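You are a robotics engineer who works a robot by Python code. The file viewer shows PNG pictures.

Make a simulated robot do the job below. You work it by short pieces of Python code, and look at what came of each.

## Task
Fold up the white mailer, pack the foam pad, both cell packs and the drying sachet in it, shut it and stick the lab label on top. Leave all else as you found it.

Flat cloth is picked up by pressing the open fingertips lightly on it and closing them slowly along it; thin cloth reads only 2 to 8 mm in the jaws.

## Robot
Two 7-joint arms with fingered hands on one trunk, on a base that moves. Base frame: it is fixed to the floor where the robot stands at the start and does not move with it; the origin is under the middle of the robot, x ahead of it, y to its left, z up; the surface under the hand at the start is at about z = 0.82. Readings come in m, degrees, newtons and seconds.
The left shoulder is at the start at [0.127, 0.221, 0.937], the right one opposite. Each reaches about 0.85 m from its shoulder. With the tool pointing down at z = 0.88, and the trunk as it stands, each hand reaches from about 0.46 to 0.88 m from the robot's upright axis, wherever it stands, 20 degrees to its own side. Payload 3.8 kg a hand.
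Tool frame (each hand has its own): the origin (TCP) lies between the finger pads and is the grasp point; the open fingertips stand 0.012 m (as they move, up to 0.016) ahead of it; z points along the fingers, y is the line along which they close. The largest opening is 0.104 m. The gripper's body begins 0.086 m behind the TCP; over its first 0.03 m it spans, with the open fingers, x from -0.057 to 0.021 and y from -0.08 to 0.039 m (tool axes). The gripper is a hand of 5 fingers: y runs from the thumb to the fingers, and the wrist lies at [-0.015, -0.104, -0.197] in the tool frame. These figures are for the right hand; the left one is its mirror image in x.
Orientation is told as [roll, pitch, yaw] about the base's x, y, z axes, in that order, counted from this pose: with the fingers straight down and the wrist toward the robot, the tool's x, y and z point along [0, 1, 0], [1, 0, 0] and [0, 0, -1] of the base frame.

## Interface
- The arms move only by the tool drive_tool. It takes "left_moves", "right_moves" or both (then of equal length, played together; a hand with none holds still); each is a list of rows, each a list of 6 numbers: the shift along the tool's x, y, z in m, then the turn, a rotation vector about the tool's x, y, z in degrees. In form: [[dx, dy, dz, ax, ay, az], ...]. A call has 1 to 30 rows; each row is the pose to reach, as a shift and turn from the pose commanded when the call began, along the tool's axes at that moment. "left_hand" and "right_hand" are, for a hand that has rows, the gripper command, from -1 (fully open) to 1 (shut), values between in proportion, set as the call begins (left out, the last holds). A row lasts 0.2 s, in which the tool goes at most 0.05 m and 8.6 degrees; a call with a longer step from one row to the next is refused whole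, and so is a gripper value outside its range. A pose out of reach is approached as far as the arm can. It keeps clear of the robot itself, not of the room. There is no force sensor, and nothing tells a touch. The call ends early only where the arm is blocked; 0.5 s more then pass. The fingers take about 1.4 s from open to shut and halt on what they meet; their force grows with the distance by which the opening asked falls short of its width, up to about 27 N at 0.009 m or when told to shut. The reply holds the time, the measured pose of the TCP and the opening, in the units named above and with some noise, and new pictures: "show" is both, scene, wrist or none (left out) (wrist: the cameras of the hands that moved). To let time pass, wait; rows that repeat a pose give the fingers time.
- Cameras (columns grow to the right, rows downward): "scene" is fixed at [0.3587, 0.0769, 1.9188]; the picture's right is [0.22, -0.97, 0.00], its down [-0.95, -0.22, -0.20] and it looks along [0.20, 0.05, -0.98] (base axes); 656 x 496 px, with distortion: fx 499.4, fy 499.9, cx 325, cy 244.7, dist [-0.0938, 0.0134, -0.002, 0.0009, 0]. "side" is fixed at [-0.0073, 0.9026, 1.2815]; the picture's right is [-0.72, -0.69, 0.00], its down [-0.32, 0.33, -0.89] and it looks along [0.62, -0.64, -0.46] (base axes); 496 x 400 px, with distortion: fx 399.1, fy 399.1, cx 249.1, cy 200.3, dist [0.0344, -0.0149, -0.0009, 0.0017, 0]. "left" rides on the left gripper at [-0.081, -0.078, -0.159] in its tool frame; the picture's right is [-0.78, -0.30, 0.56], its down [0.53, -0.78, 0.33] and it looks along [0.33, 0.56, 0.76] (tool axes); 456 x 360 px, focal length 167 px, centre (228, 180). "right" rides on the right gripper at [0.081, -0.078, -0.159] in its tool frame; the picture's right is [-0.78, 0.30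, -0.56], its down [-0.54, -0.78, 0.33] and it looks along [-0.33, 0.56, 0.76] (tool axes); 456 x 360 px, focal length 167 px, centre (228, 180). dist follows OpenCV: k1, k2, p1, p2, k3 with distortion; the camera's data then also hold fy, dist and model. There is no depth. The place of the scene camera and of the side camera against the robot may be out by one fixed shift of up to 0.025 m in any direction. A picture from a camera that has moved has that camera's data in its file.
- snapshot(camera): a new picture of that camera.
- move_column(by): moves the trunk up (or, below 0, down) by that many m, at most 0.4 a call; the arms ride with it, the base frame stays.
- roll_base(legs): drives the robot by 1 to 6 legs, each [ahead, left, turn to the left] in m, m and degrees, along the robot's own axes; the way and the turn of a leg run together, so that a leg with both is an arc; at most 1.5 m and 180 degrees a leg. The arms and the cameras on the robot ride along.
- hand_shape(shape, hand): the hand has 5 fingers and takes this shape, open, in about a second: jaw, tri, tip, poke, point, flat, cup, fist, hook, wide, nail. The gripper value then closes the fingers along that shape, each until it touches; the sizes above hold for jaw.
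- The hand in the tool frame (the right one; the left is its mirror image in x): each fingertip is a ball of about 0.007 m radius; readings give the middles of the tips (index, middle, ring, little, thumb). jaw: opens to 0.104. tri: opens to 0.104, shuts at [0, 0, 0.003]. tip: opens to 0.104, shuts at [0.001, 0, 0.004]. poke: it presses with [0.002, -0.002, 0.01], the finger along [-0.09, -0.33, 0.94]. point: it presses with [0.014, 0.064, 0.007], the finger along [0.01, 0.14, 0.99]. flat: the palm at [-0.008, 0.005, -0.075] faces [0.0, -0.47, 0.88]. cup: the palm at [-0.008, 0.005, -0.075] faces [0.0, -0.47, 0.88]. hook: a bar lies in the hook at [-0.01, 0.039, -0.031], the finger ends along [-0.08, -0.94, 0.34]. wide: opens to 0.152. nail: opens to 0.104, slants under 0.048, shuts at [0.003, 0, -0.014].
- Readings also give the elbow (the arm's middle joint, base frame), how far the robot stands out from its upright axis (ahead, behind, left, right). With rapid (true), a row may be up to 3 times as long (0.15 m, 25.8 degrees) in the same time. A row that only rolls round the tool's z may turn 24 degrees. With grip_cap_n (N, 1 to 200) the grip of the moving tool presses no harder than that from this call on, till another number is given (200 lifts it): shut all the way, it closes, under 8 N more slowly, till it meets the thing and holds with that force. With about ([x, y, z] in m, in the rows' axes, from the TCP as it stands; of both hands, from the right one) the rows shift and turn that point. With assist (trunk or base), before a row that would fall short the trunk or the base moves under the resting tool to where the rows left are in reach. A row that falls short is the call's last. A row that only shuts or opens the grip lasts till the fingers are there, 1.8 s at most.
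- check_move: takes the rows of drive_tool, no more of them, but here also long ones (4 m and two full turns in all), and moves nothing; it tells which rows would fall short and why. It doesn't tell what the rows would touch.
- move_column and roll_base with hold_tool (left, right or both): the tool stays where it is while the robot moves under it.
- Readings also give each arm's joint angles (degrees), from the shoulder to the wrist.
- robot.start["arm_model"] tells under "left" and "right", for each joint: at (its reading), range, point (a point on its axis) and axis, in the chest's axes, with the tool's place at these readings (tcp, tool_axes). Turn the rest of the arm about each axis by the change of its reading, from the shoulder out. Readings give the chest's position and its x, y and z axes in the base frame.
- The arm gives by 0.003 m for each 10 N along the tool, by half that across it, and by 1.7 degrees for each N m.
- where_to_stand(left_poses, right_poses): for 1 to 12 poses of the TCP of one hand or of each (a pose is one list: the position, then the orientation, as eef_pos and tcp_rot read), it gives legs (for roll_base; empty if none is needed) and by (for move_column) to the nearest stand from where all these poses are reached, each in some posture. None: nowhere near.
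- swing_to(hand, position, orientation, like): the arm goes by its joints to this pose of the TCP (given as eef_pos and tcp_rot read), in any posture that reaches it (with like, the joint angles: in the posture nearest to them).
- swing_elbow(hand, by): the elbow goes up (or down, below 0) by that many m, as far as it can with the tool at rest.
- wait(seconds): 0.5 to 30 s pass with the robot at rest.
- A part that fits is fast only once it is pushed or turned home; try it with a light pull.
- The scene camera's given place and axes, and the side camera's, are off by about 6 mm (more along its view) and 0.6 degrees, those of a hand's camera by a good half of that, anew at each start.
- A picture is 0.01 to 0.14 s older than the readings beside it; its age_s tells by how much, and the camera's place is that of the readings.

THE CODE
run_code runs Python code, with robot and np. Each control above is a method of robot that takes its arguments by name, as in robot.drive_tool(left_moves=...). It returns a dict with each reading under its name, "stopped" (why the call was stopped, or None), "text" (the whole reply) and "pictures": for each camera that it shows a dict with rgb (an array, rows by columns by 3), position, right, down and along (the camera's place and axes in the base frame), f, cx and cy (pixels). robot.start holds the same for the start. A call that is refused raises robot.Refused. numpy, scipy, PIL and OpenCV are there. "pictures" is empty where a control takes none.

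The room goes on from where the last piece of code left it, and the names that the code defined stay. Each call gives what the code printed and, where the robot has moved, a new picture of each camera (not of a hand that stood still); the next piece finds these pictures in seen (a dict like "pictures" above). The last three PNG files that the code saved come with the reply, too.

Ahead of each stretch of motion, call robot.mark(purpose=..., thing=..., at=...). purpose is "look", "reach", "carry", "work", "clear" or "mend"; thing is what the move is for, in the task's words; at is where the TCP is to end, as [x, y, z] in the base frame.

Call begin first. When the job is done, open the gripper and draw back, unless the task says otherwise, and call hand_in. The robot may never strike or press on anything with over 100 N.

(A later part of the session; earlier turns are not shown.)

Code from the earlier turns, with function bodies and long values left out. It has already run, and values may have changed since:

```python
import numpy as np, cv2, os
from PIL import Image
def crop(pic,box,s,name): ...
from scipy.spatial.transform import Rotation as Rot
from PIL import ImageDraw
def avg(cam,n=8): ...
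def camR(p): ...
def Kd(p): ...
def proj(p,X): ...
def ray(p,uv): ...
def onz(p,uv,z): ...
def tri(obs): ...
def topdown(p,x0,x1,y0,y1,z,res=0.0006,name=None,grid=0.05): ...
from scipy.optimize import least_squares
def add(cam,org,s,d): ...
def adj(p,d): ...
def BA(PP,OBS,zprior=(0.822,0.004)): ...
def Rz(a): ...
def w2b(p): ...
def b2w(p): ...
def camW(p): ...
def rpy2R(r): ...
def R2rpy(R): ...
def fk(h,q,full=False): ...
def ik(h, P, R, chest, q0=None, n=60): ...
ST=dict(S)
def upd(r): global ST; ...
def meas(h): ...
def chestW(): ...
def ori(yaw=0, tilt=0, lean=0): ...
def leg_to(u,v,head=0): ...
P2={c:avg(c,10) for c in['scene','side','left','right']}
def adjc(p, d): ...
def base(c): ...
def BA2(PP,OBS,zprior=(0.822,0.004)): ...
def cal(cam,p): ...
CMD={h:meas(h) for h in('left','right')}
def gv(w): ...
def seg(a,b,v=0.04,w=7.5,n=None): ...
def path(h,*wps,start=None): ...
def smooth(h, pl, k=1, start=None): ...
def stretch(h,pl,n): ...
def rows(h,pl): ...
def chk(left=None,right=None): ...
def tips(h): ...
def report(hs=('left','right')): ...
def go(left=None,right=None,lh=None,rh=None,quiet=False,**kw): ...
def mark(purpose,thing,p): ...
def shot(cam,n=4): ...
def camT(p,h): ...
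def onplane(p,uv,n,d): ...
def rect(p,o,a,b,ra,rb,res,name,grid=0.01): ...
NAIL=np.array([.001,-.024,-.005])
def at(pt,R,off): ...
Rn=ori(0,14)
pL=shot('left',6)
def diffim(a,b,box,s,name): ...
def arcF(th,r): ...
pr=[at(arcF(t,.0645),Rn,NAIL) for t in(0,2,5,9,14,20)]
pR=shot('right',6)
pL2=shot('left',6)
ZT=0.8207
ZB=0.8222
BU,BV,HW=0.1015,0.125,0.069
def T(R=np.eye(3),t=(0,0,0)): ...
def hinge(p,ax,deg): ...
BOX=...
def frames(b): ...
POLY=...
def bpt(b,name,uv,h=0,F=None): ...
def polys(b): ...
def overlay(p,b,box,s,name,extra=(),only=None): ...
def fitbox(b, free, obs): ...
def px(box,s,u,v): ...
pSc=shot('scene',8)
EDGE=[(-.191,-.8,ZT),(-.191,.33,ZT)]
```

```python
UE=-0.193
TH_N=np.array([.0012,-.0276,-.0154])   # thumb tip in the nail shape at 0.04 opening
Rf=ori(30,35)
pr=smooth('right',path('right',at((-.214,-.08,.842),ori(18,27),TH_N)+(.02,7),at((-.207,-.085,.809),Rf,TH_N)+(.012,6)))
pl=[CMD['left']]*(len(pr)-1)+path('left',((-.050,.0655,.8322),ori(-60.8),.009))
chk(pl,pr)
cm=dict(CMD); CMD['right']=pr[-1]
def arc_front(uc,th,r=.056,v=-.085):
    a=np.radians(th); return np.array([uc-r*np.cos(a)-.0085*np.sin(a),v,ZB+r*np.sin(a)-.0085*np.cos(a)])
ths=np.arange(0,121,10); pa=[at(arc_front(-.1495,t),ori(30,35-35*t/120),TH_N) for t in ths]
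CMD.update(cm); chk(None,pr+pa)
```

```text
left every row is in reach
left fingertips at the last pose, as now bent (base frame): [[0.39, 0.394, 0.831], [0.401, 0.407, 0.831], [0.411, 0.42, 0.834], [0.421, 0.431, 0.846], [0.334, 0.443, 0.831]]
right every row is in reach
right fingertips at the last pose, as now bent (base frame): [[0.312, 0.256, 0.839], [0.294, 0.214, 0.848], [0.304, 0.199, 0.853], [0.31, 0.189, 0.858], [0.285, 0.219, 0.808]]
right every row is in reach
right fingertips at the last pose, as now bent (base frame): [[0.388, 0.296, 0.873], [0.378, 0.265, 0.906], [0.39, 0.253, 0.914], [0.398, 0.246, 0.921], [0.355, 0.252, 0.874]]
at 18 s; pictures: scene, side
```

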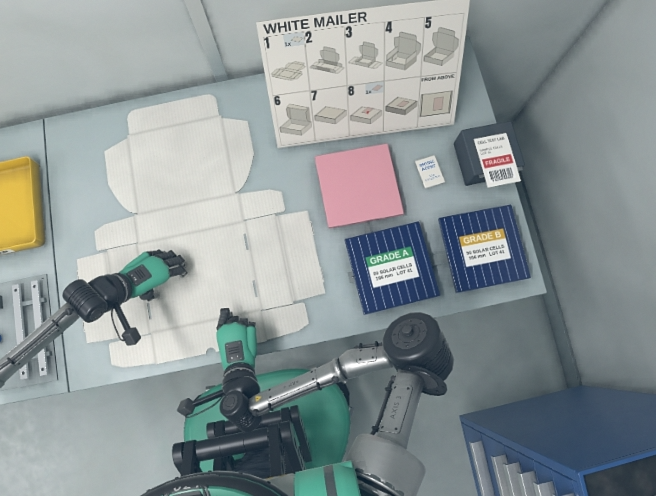

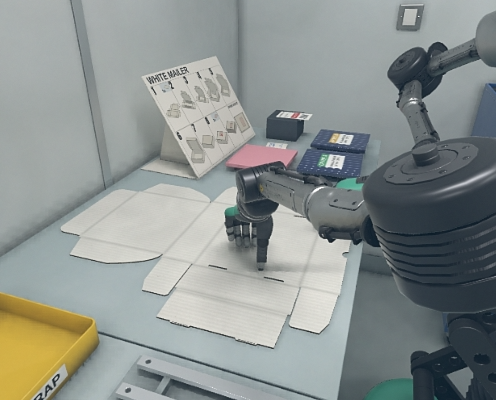

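```python
mark('work','white mailer: draw the front wall over the bench edge',pl[-1][0])
go(pl,pr)
pR=shot('right'); pL=shot('left'); pSc=shot('scene')
BOX.update(u=-.048,v=0,yaw=0)
overlay(pSc,BOX,(60,90,350,400),3.6,'a.png',[EDGE]); overlay(pL,BOX,(100,0,456,360),3,'b.png',[EDGE]); overlay(pR,BOX,(0,0,330,320),3.3,'c.png',[EDGE])
```

```text
t 21.1
left at [-0.0517  0.0641  0.8345] off mm [-1.7 -1.4  2.3] deg [-0.2  0.1 -0. ] w 0.0597 q [64.8, 51.1, -90.9, 107.5, 66.0, -36.8, -1.0] elb [-0.27  0.42  1.14]
   tips tool [-0.007, 0.037, 0.0044] [-0.0002, -0.0378, 0.0034] W [[-0.0397, 0.0284, 0.8302], [-0.0703, 0.097, 0.831]]
right at [-0.1779 -0.0708  0.8107] off mm [ 1.3 -0.5 -1.5] deg [ 0.   0.1 -0. ] w 0.0403 q [53.2, 54.5, -124.1, 124.6, -61.3, -62.5, 115.0] elb [-0.32 -0.45  1.1 ]
   tips tool [0.0016, 0.0268, -0.0141] [0.0023, -0.0274, -0.0151] W [[-0.1666, -0.0625, 0.8376], [-0.206, -0.0843, 0.8074]]
at 21 s; pictures: scene, right, left, side, a.png, b.png, c.png
```

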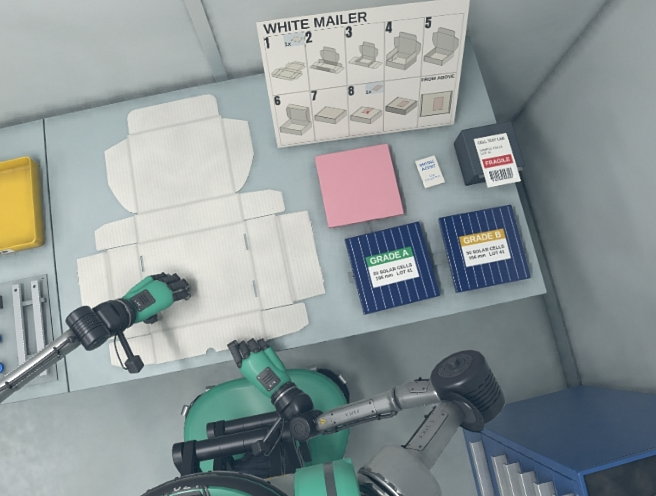

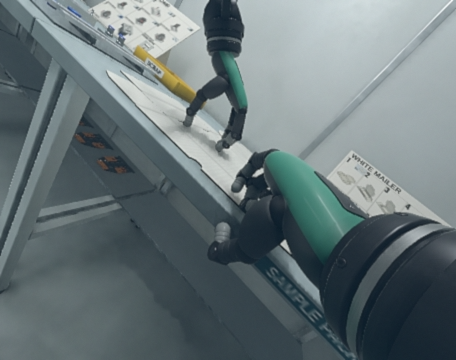

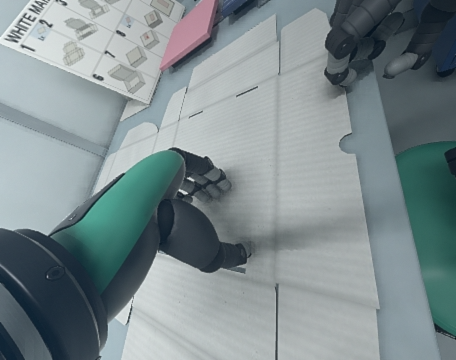

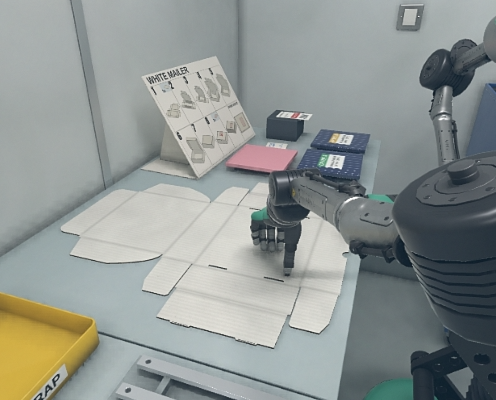

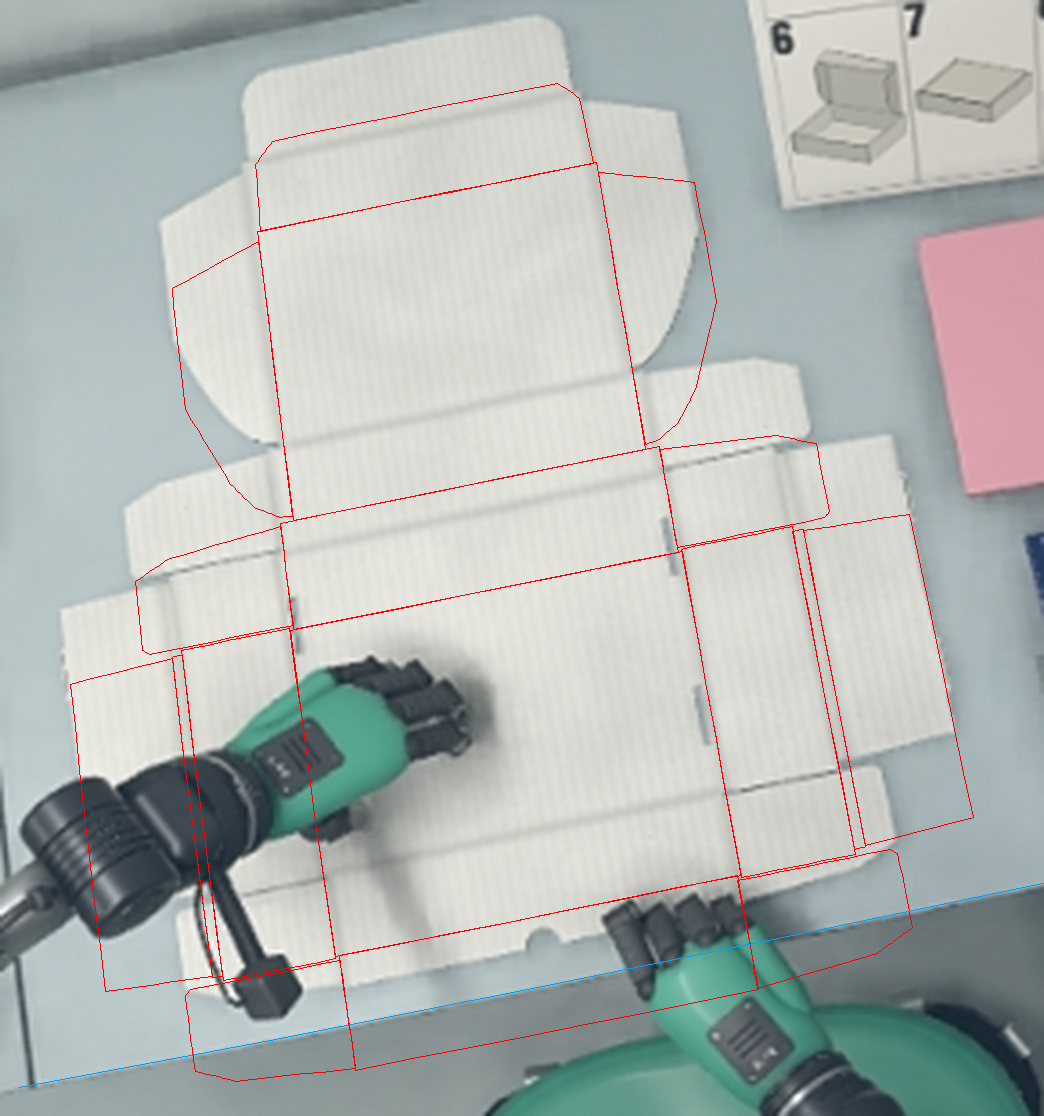

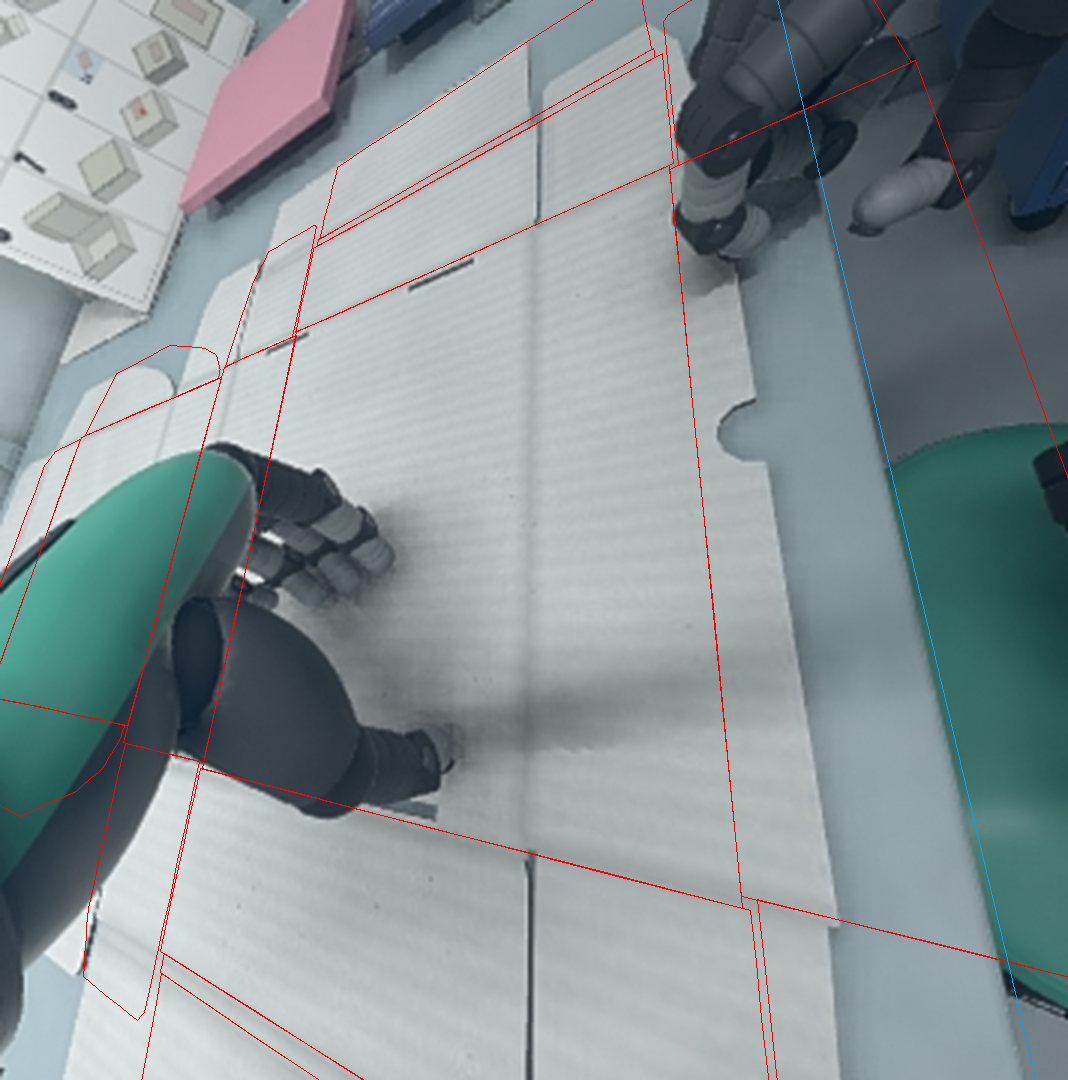

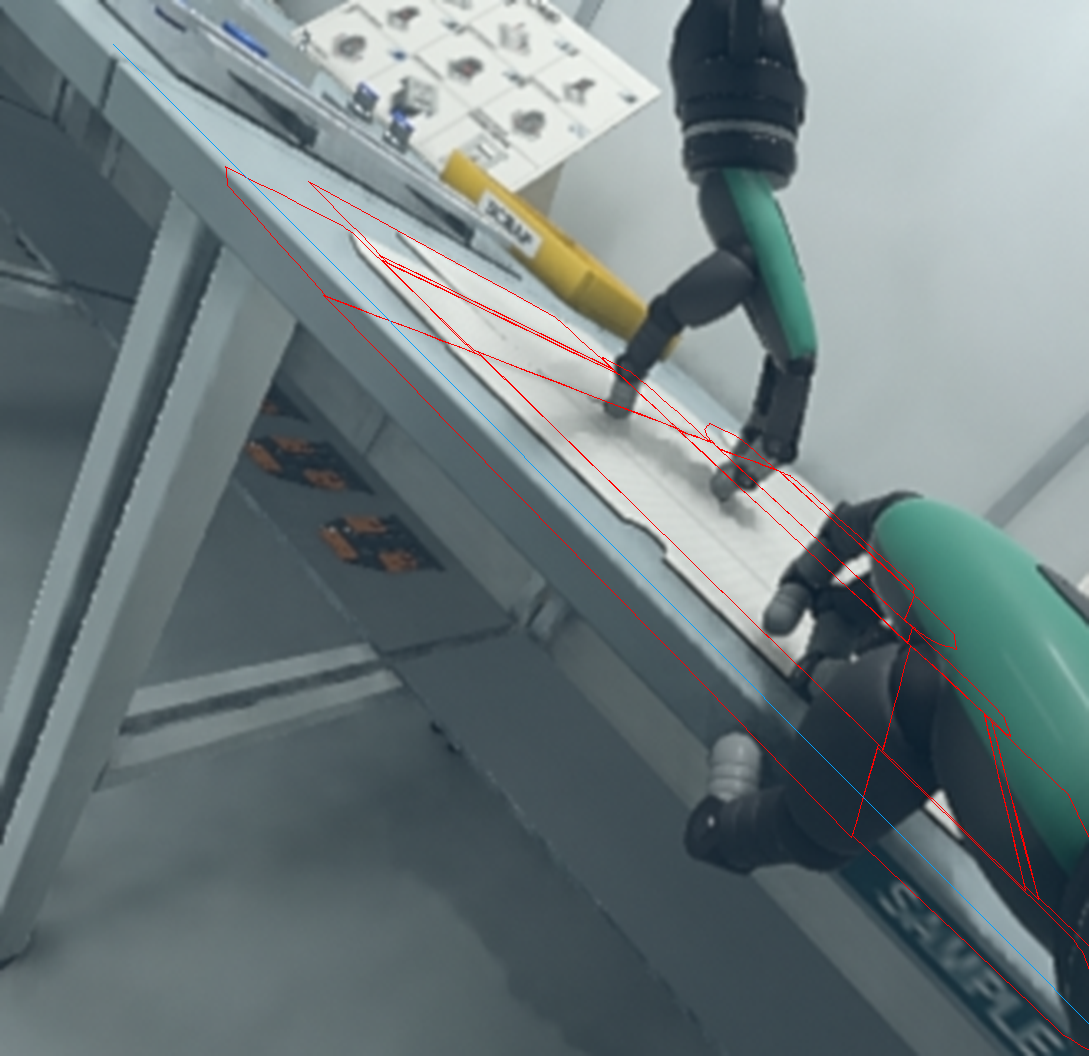

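```python
BOX.update(u=.002,v=0,yaw=.8)
pl=smooth('left',path('left',((-.045,.08,.85),ori(-63,-2),.02),((-.02,.135,.865),ori(-80,-15),.03,7)))
mark('mend','white mailer: take a new hold on the floor panel',pl[-1][0])
go(pl,None)
r=upd(robot.hand_shape(shape='flat',hand='left')); print(r['left_fingertips']); print(tips('left').round(4))
```

```text
t 22.8
left at [-0.0214  0.1332  0.8675] off mm [-1.4 -1.8  2.5] deg [ 0.1  0.  -0.2] w 0.0596 q [75.5, 48.1, -91.4, 96.2, 89.0, -58.2, -35.0] elb [-0.24  0.41  1.17]
   tips tool [-0.007, 0.037, 0.0044] [-0.0002, -0.0378, 0.0034] W [[-0.0224, 0.0979, 0.8536], [-0.0279, 0.17, 0.8741]]
[[-0.0111, 0.0907, -0.0188], [0.0107, 0.1041, -0.0167], [0.0317, 0.0907, -0.0169], [0.0543, 0.0706, -0.0309], [-0.0471, 0.0528, -0.0462]]
[[-0.0166  0.04    0.8619]
 [ 0.007   0.0316  0.8564]
 [ 0.0255  0.0479  0.8601]
 [ 0.045   0.0673  0.8788]
 [-0.0571  0.0628  0.8983]]
at 24 s; pictures: scene, left, side
```

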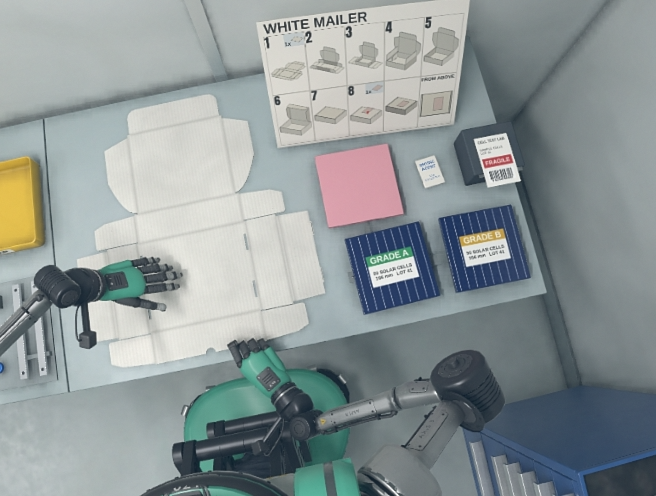

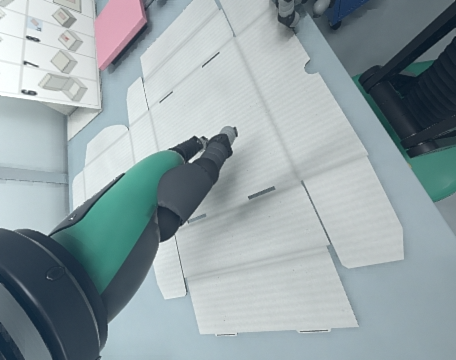

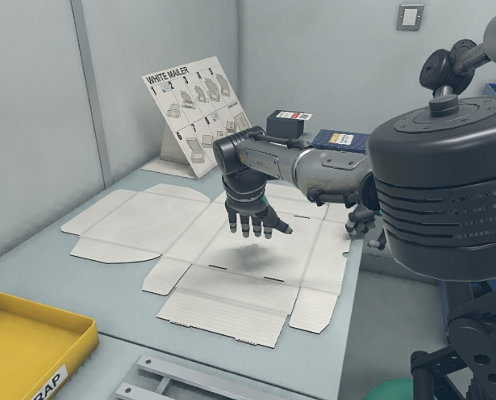

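```python
CMD['left']=(CMD['left'][0]+np.array([-1.3,-1.4,2.5])/1e3,CMD['left'][1])
FL_MID=np.array([0.0107,0.1041,-0.0167])
def ori_t(yaw,tilt,side):  # side: lean about the hand's own horizontal y line (same as ori's lean)
    return ori(yaw,tilt,side)
ft=np.array(ST['left_fingertips'])
for ln in(-2.5,2.5): print(ln,(ft@ori(-80,4.8,ln).T)[:,2].round(4))
ln=min((-2.5,2.5),key=lambda l:np.ptp((ft@ori(-80,4.8,l).T)[:3,2]))
RL=ori(-80,4.8,ln)
pl=path('left',at((.02,.03,.835),RL,FL_MID)+(.012,6),at((.02,.03,.8225),RL,FL_MID)+(.004,))
mark('reach','white mailer: hold the floor panel',pl[-1][0])
go(pl,None); print(ST['left_fingertips']); print(tips('left').round(4))
```

```text
-2.5 [0.0268 0.0249 0.023  0.0343 0.0525]
2.5 [0.0258 0.0258 0.0258 0.039  0.0484]
t 26.3
left at [-0.0065  0.1295  0.7957] off mm [ 0.7  0.3 -1. ] deg [-0.7 -0.2 -0.2] w 0.0958 q [58.6, 49.9, -83.9, 85.3, 109.7, -40.1, -68.1] elb [-0.27  0.42  1.12]
   tips tool [-0.0118, 0.0964, -0.0251] [-0.0413, 0.0572, -0.0472] W [[-0.0036, 0.035, 0.8294], [-0.0405, 0.0704, 0.8463]]
[[-0.0118, 0.0964, -0.0251], [0.0117, 0.1077, -0.0212], [0.0317, 0.0963, -0.0223], [0.0557, 0.0748, -0.0351], [-0.0413, 0.0572, -0.0472]]
[[-0.0036  0.035   0.8294]
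 [ 0.0216  0.0276  0.8276]
 [ 0.0394  0.0423  0.8285]
 [ 0.0586  0.0686  0.8403]
 [-0.0405  0.0704  0.8463]]
at 26 s; pictures: scene, left, side
```

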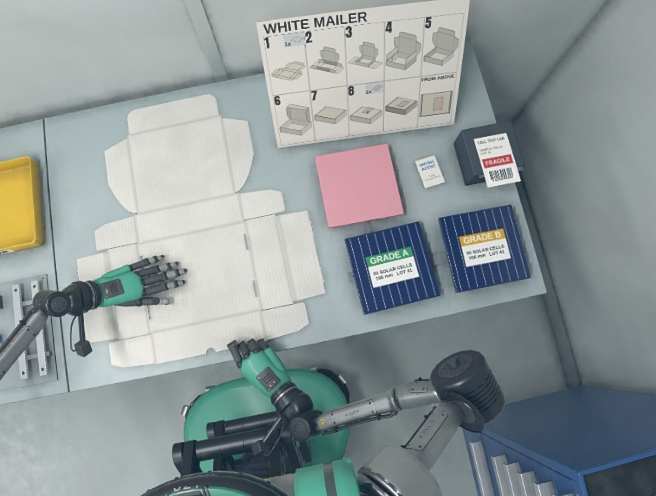

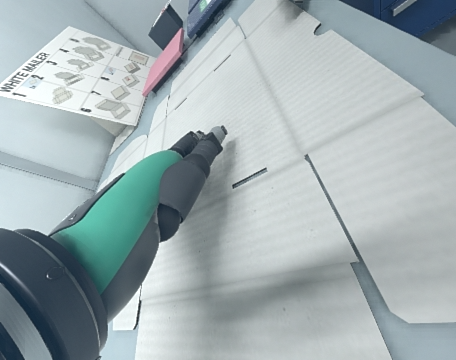

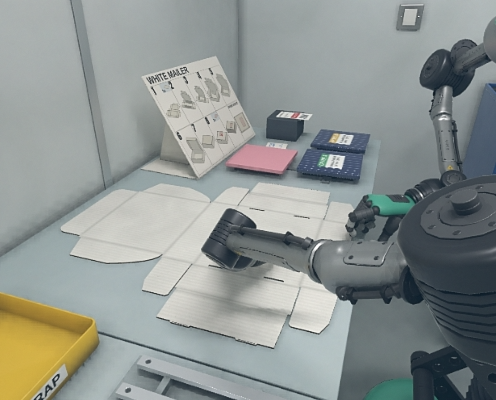

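```python
p0=CMD['left'][0]
pl=path('left',(p0+[0,0,-.004],None,.002),(p0+[-.05,0,-.004],None,.009))
mark('work','white mailer: draw the front wall over the bench edge',pl[-1][0])
go(pl,None); print(ST['left_fingertips']); print(tips('left').round(4))
pR=shot('right'); pL=shot('left'); pSc=shot('scene')
BOX.update(u=-.048,v=0,yaw=.8)
overlay(pSc,BOX,(60,90,350,400),3.6,'a.png',[EDGE]); overlay(pR,BOX,(0,0,330,320),3.3,'c.png',[EDGE])
```

```text
t 28.4
left at [-0.0543  0.128   0.797 ] off mm [ 2.9 -1.1  4.3] deg [-1.2 -0.4  0.3] w 0.0 q [55.9, 56.7, -85.3, 96.7, 104.9, -34.7, -62.8] elb [-0.3   0.44  1.12]
   tips tool [-0.0118, 0.0964, -0.0251] [-0.0403, 0.0569, -0.0474] W [[-0.0507, 0.0338, 0.8315], [-0.087, 0.0695, 0.8481]]
[[-0.0118, 0.0964, -0.0251], [0.0113, 0.107, -0.0206], [0.0335, 0.098, -0.0244], [0.0557, 0.0748, -0.0351], [-0.0403, 0.0569, -0.0474]]
[[-0.0507  0.0338  0.8315]
 [-0.0259  0.0272  0.8292]
 [-0.0059  0.0404  0.8331]
 [ 0.0112  0.0681  0.8423]
 [-0.087   0.0695  0.8481]]
at 28 s; pictures: scene, left, side, a.png, c.png
```

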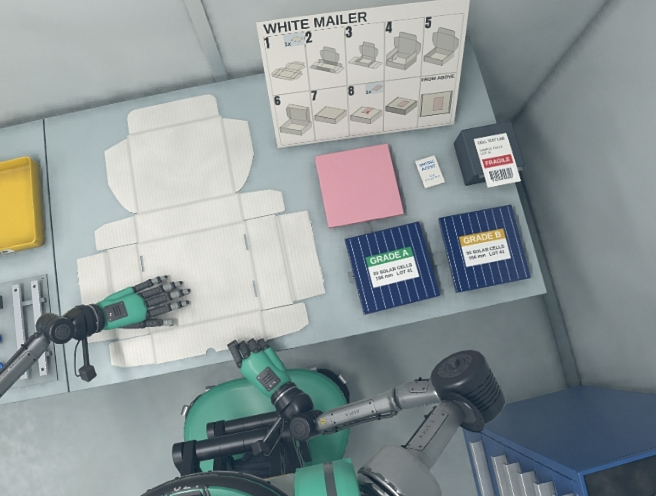

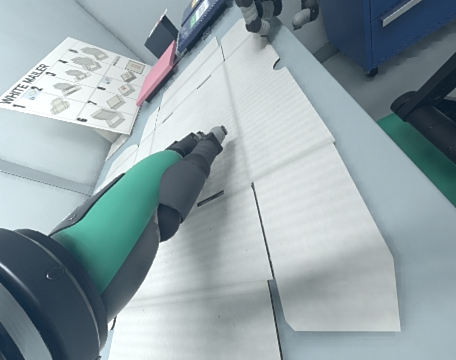

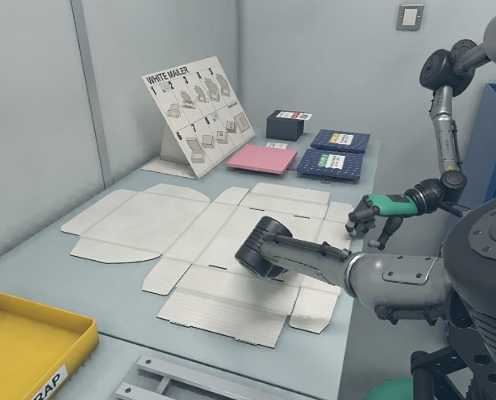

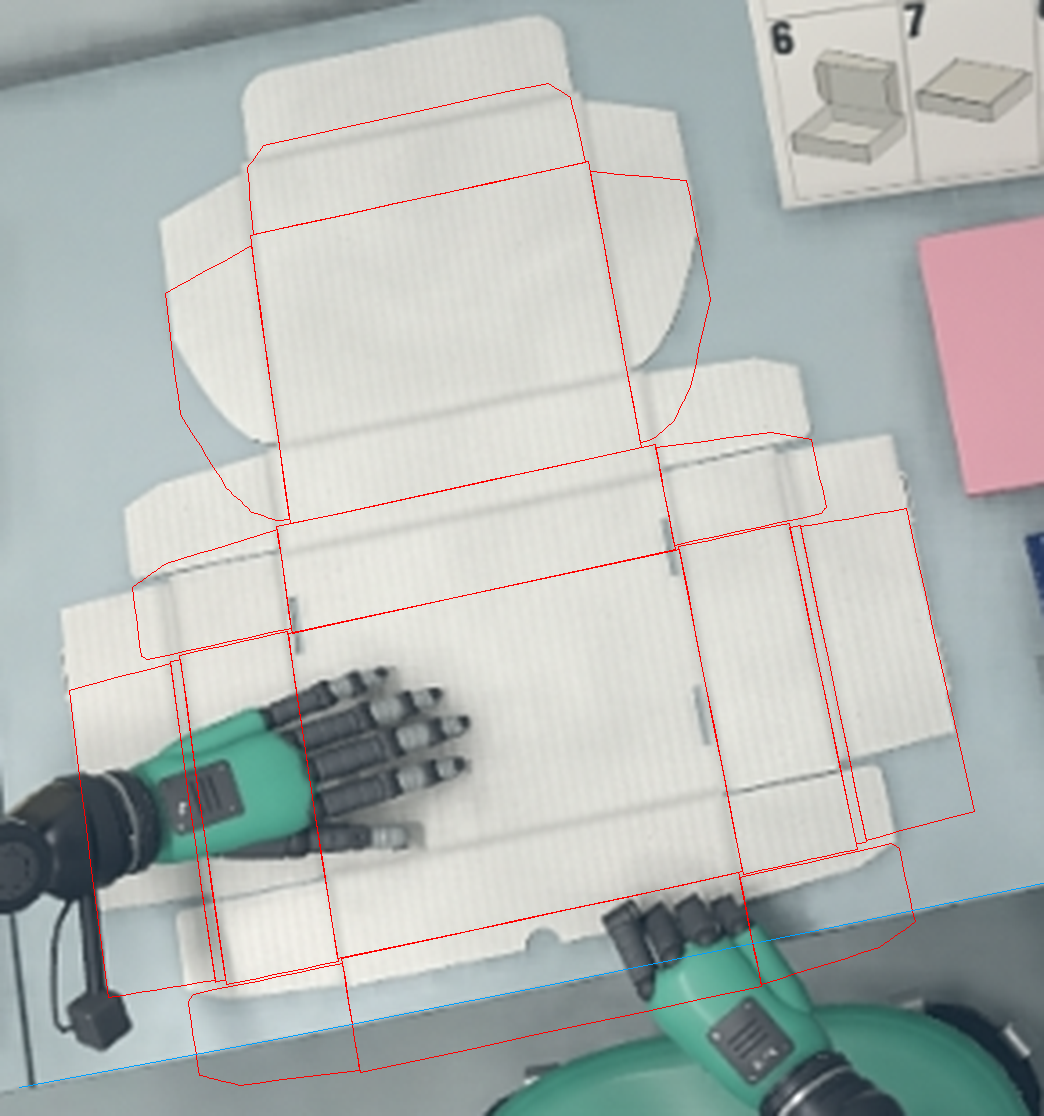

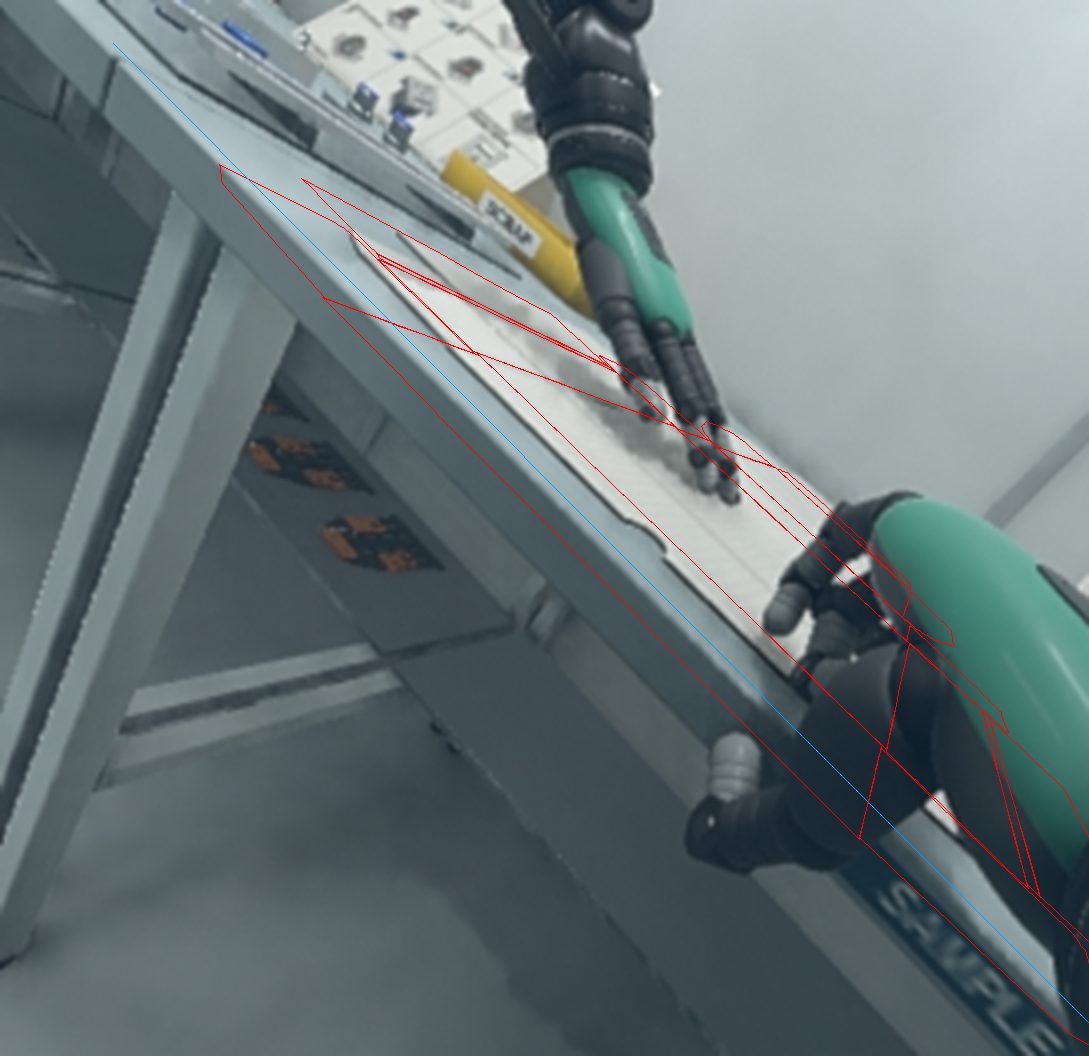

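```python
BOX.update(u=.002,v=0,yaw=.8)
FL_MID=np.array([0.0113,0.107,-0.0206])
pl=smooth('left',path('left',at((-.027,.028,.836),RL,FL_MID)+(.008,),at((.02,.015,.838),RL,FL_MID)+(.02,),at((.022,.012,.829),RL,FL_MID)+(.006,)))+path('left',at((.022,.012,.8225),RL,FL_MID)+(.003,),start=at((.022,.012,.829),RL,FL_MID))
Rn=ori(0,12)
pr=smooth('right',path('right',at((-.208,-.08,.838),ori(22,29),TH_N)+(.015,7),at((-.181,-.06,.838),Rn,TH_N)+(.015,7),at((-.179,-.06,.830),Rn,TH_N)+(.004,)))
pr+=path('right',at((-.179,-.06,.8262),Rn,TH_N)+(.002,),at((-.170,-.06,.8262),Rn,TH_N)+(.002,),start=pr[-1])
print(len(pl),len(pr))
mark('mend','white mailer: nail to the front wall edge',pr[-1][0])
go(pl,pr); print(tips('left').round(4))
pR=shot('right',6); pL=shot('left',6)
crop(pR,(180,180,270,270),10,'a.png'); q=proj(pL,tips('right')[4])[0]; crop(pL,(int(q[0])-45,int(q[1])-30,int(q[0])+25,int(q[1])+30),15,'b.png')
```

```text
10 16
t 32.2
left at [-0.0059  0.1116  0.7952] off mm [ 0.2 -2.   2.6] deg [-1.3 -0.3  0. ] w 0.0959 q [58.6, 48.0, -84.2, 84.9, 108.6, -38.8, -66.3] elb [-0.26  0.41  1.11]
   tips tool [-0.0118, 0.096, -0.0238] [-0.0403, 0.0569, -0.0474] W [[-0.0028, 0.0178, 0.8285], [-0.0389, 0.0534, 0.8465]]
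right at [-0.1431 -0.0594  0.8194] off mm [-3.3  1.8  2.5] deg [0.2 0.4 0. ] w 0.0403 q [51.4, 40.2, -102.9, 126.8, -9.0, -87.1, 100.2] elb [-0.28 -0.4   1.07]
   tips tool [0.0016, 0.0268, -0.0141] [0.0008, -0.0282, -0.0151] W [[-0.1197, -0.0579, 0.8386], [-0.1738, -0.0587, 0.8285]]
[[-0.0028  0.0178  0.8285]
 [ 0.022   0.0107  0.8275]
 [ 0.0419  0.0247  0.8299]
 [ 0.0593  0.0514  0.8405]
 [-0.0389  0.0534  0.8465]]
at 32 s; pictures: scene, right, left, side, a.png, b.png
```

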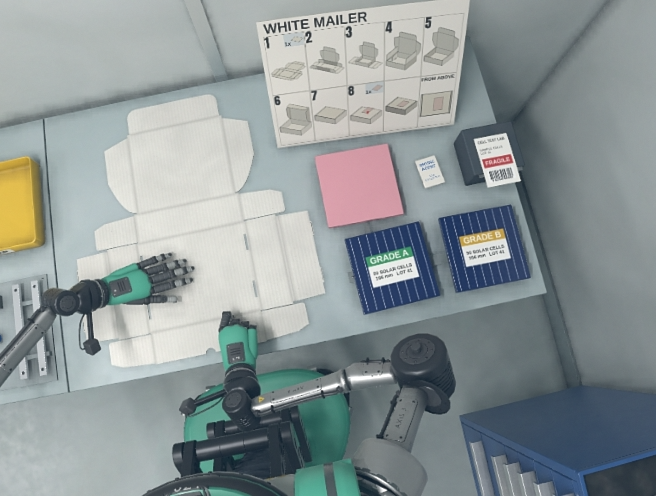

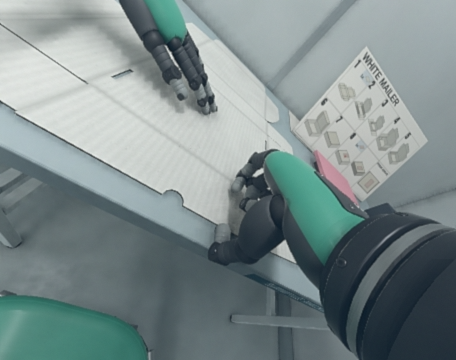

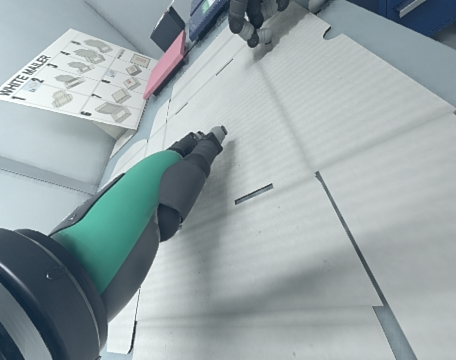

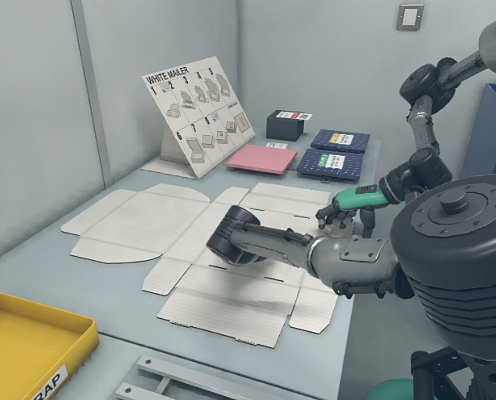

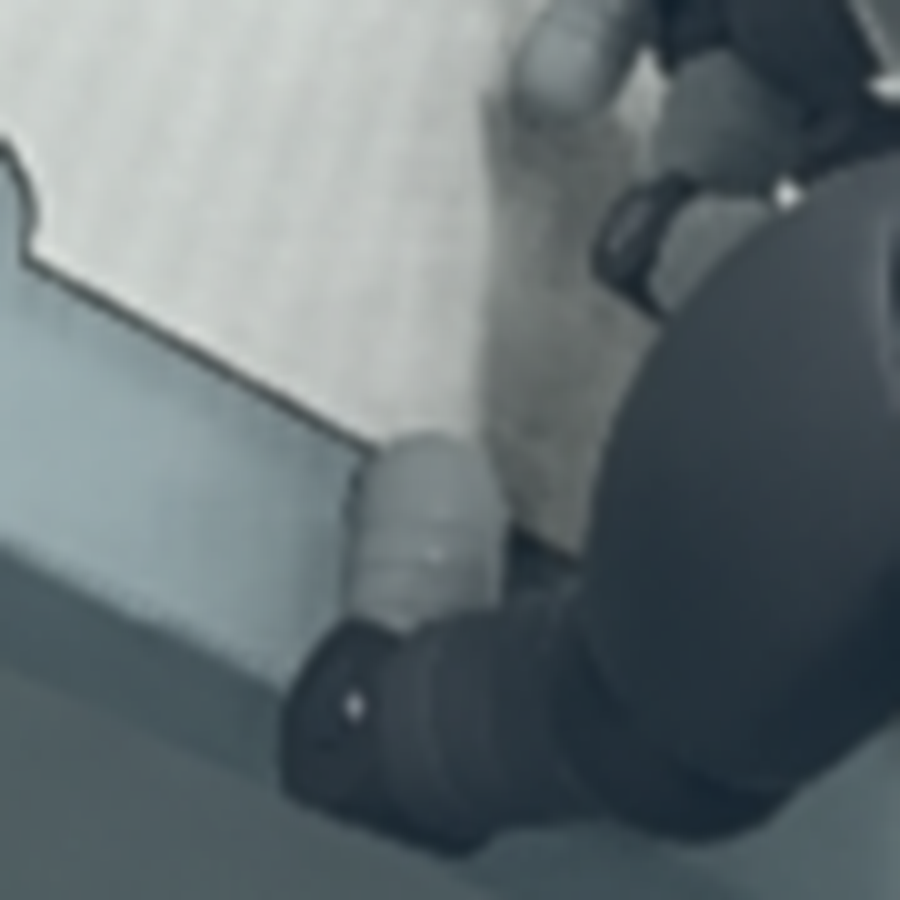

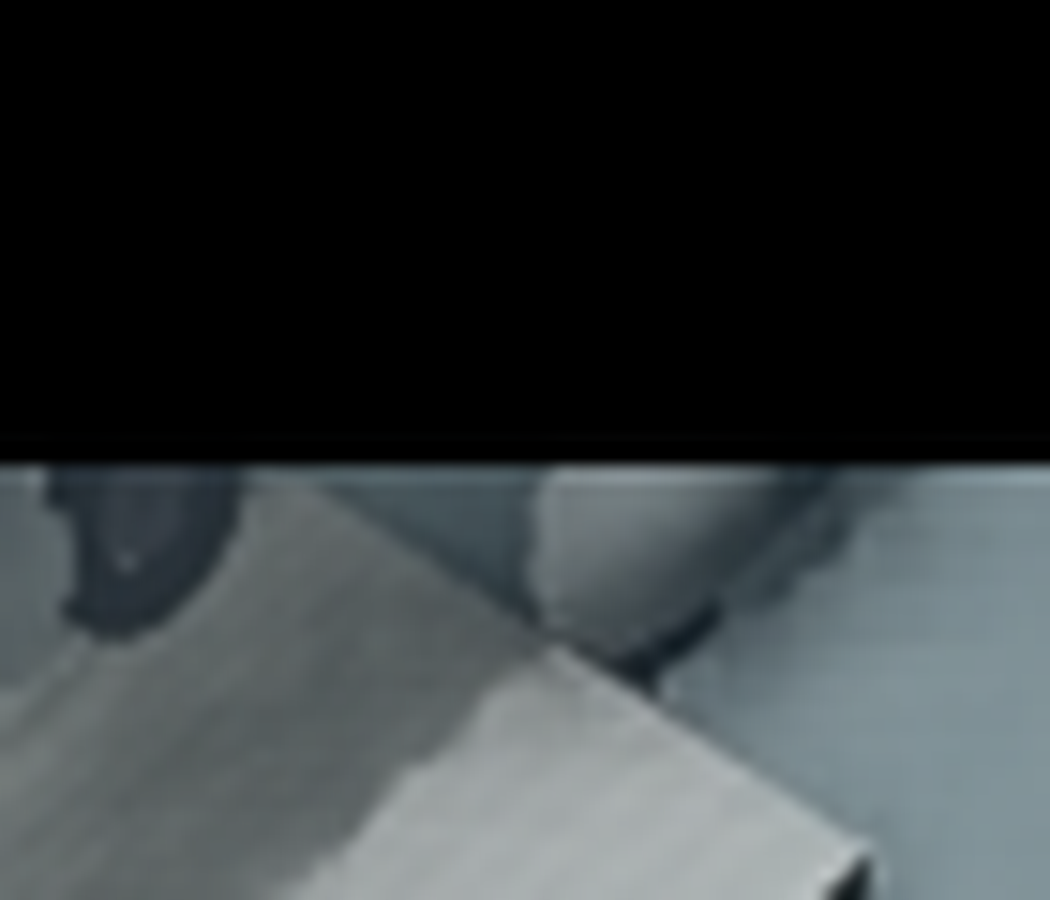

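```python
def nF(th,r): return np.array([-.0987-r*np.cos(np.radians(th))-.0073,-.06,.8184+r*np.sin(np.radians(th))+.0078])
pr=[at(nF(t,r),Rn,TH_N) for t,r in((0,.0625),(0,.061),(0,.061),(1.5,.061),(3,.061),(5,.0615),(8,.062),(12,.0625),(16,.0625))]
mark('work','white mailer: raise the front wall',pr[-1][0])
go(None,pr)
pR=shot('right',6); pL2=shot('left',6)
crop(pR,(130,130,290,290),6,'a.png'); diffim(pL,pL2,(200,0,456,260),4,'b.png')
```

```text
t 34.5
right at [-0.1364 -0.0623  0.8323] off mm [-0.5 -1.1 -1.8] deg [ 0.2 -0.  -0.2] w 0.0399 q [52.2, 41.0, -101.5, 128.6, -7.8, -88.0, 98.9] elb [-0.27 -0.4   1.07]
   tips tool [0.0016, 0.0268, -0.0141] [0.0024, -0.0268, -0.0147] W [[-0.1131, -0.0609, 0.8517], [-0.1657, -0.0599, 0.8411]]
at 35 s; pictures: scene, right, left, side, a.png, b.png
```

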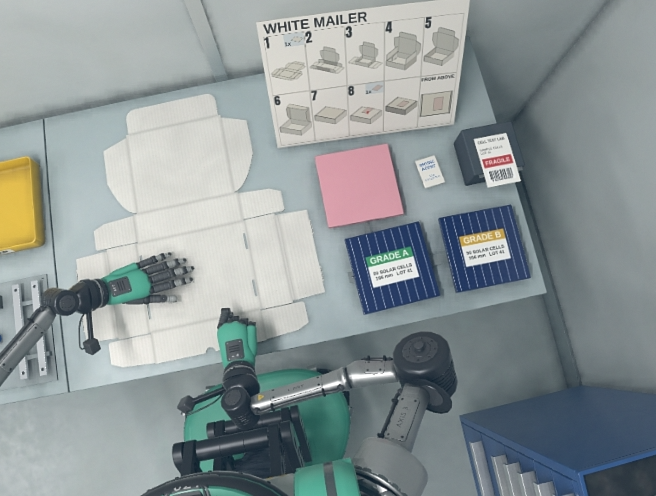

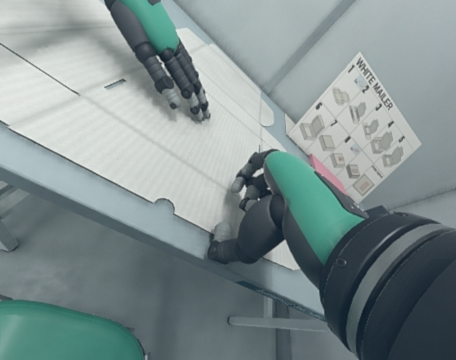

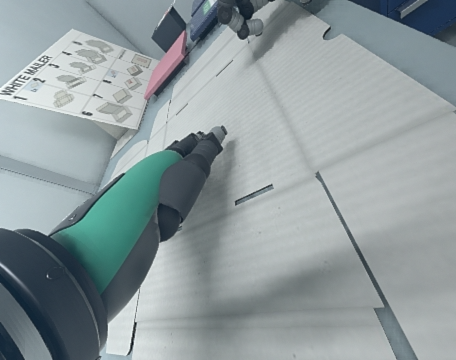

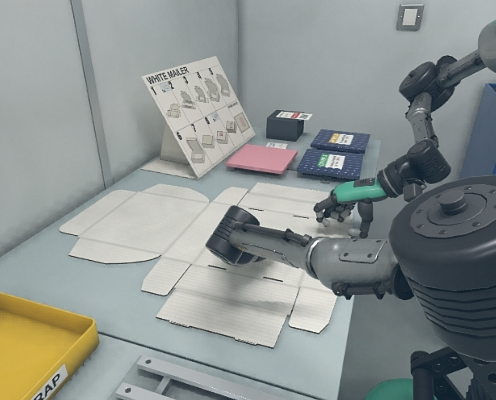

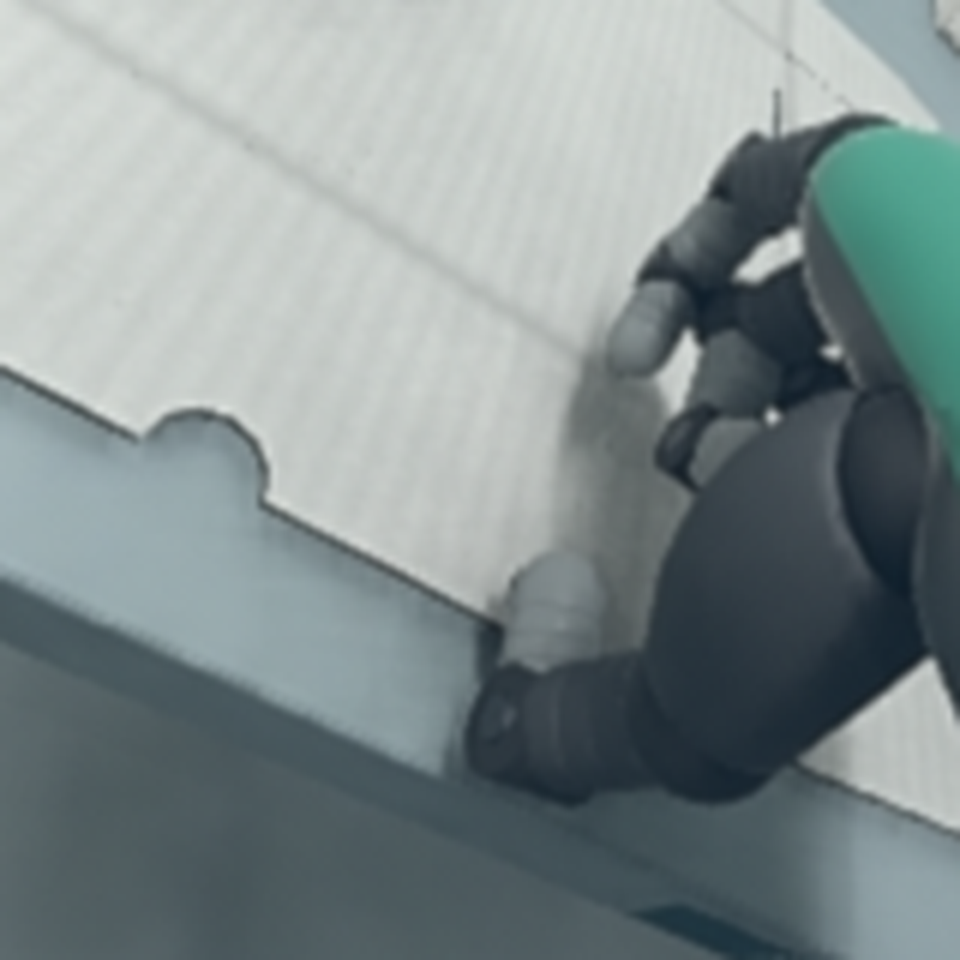

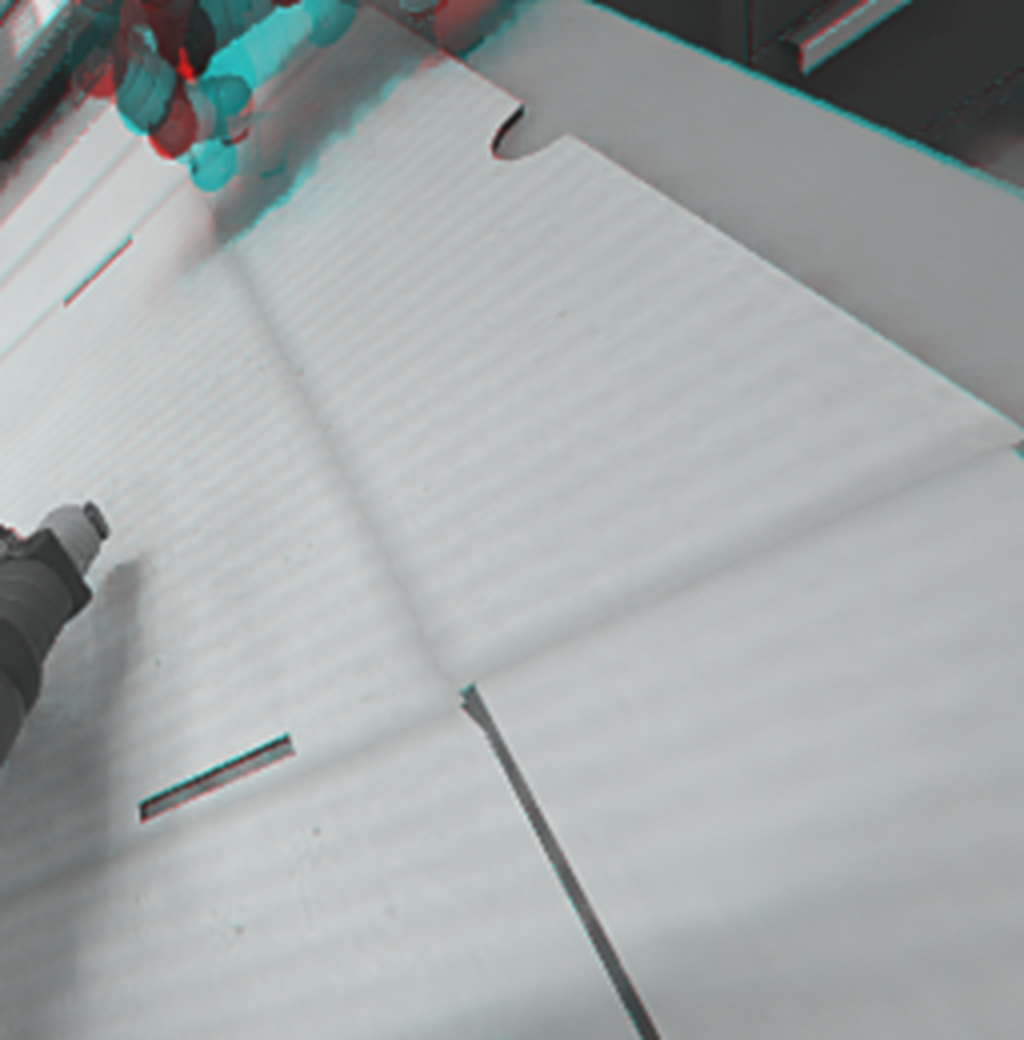

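```python
pSc=shot('scene',8)
bx=(60,80,350,380); crop(pSc,bx,4,'a.png')
J_MID=np.array([0.0108,0.0372,0.0042]); IX_N=np.array([0.0016,0.0268,-0.0141])
RLp=ori(-10,-12,0); RRp=ori(0,-12,-15)
lift=path('left',(CMD['left'][0]+[0,.004,.02],None,.012),((0.02,.16,.87),ori(-60,0),.04))
print(len(lift))
tl=path('left',at((.112,.249,.86),RLp,J_MID),at((.112,.249,.826),RLp,J_MID),at((.056,.249,.826),RLp,J_MID),start=lift[-1])
tr=path('right',at((.12,-.238,.87),RRp,IX_N),at((.12,-.238,.826),RRp,IX_N),at((.058,-.238,.826),RRp,IX_N))
chk(lift+tl,tr)
```

```text
5
left every row is in reach
left fingertips at the last pose, as now bent (base frame): [[0.453, 0.627, 0.841], [0.454, 0.652, 0.834], [0.442, 0.671, 0.84], [0.417, 0.687, 0.857], [0.426, 0.592, 0.871]]
right every row is in reach
right fingertips at the last pose, as now bent (base frame): [[0.591, 0.191, 0.825], [0.569, 0.181, 0.866], [0.574, 0.169, 0.878], [0.578, 0.161, 0.888], [0.541, 0.172, 0.837]]
at 35 s; pictures: scene, side, a.png
```

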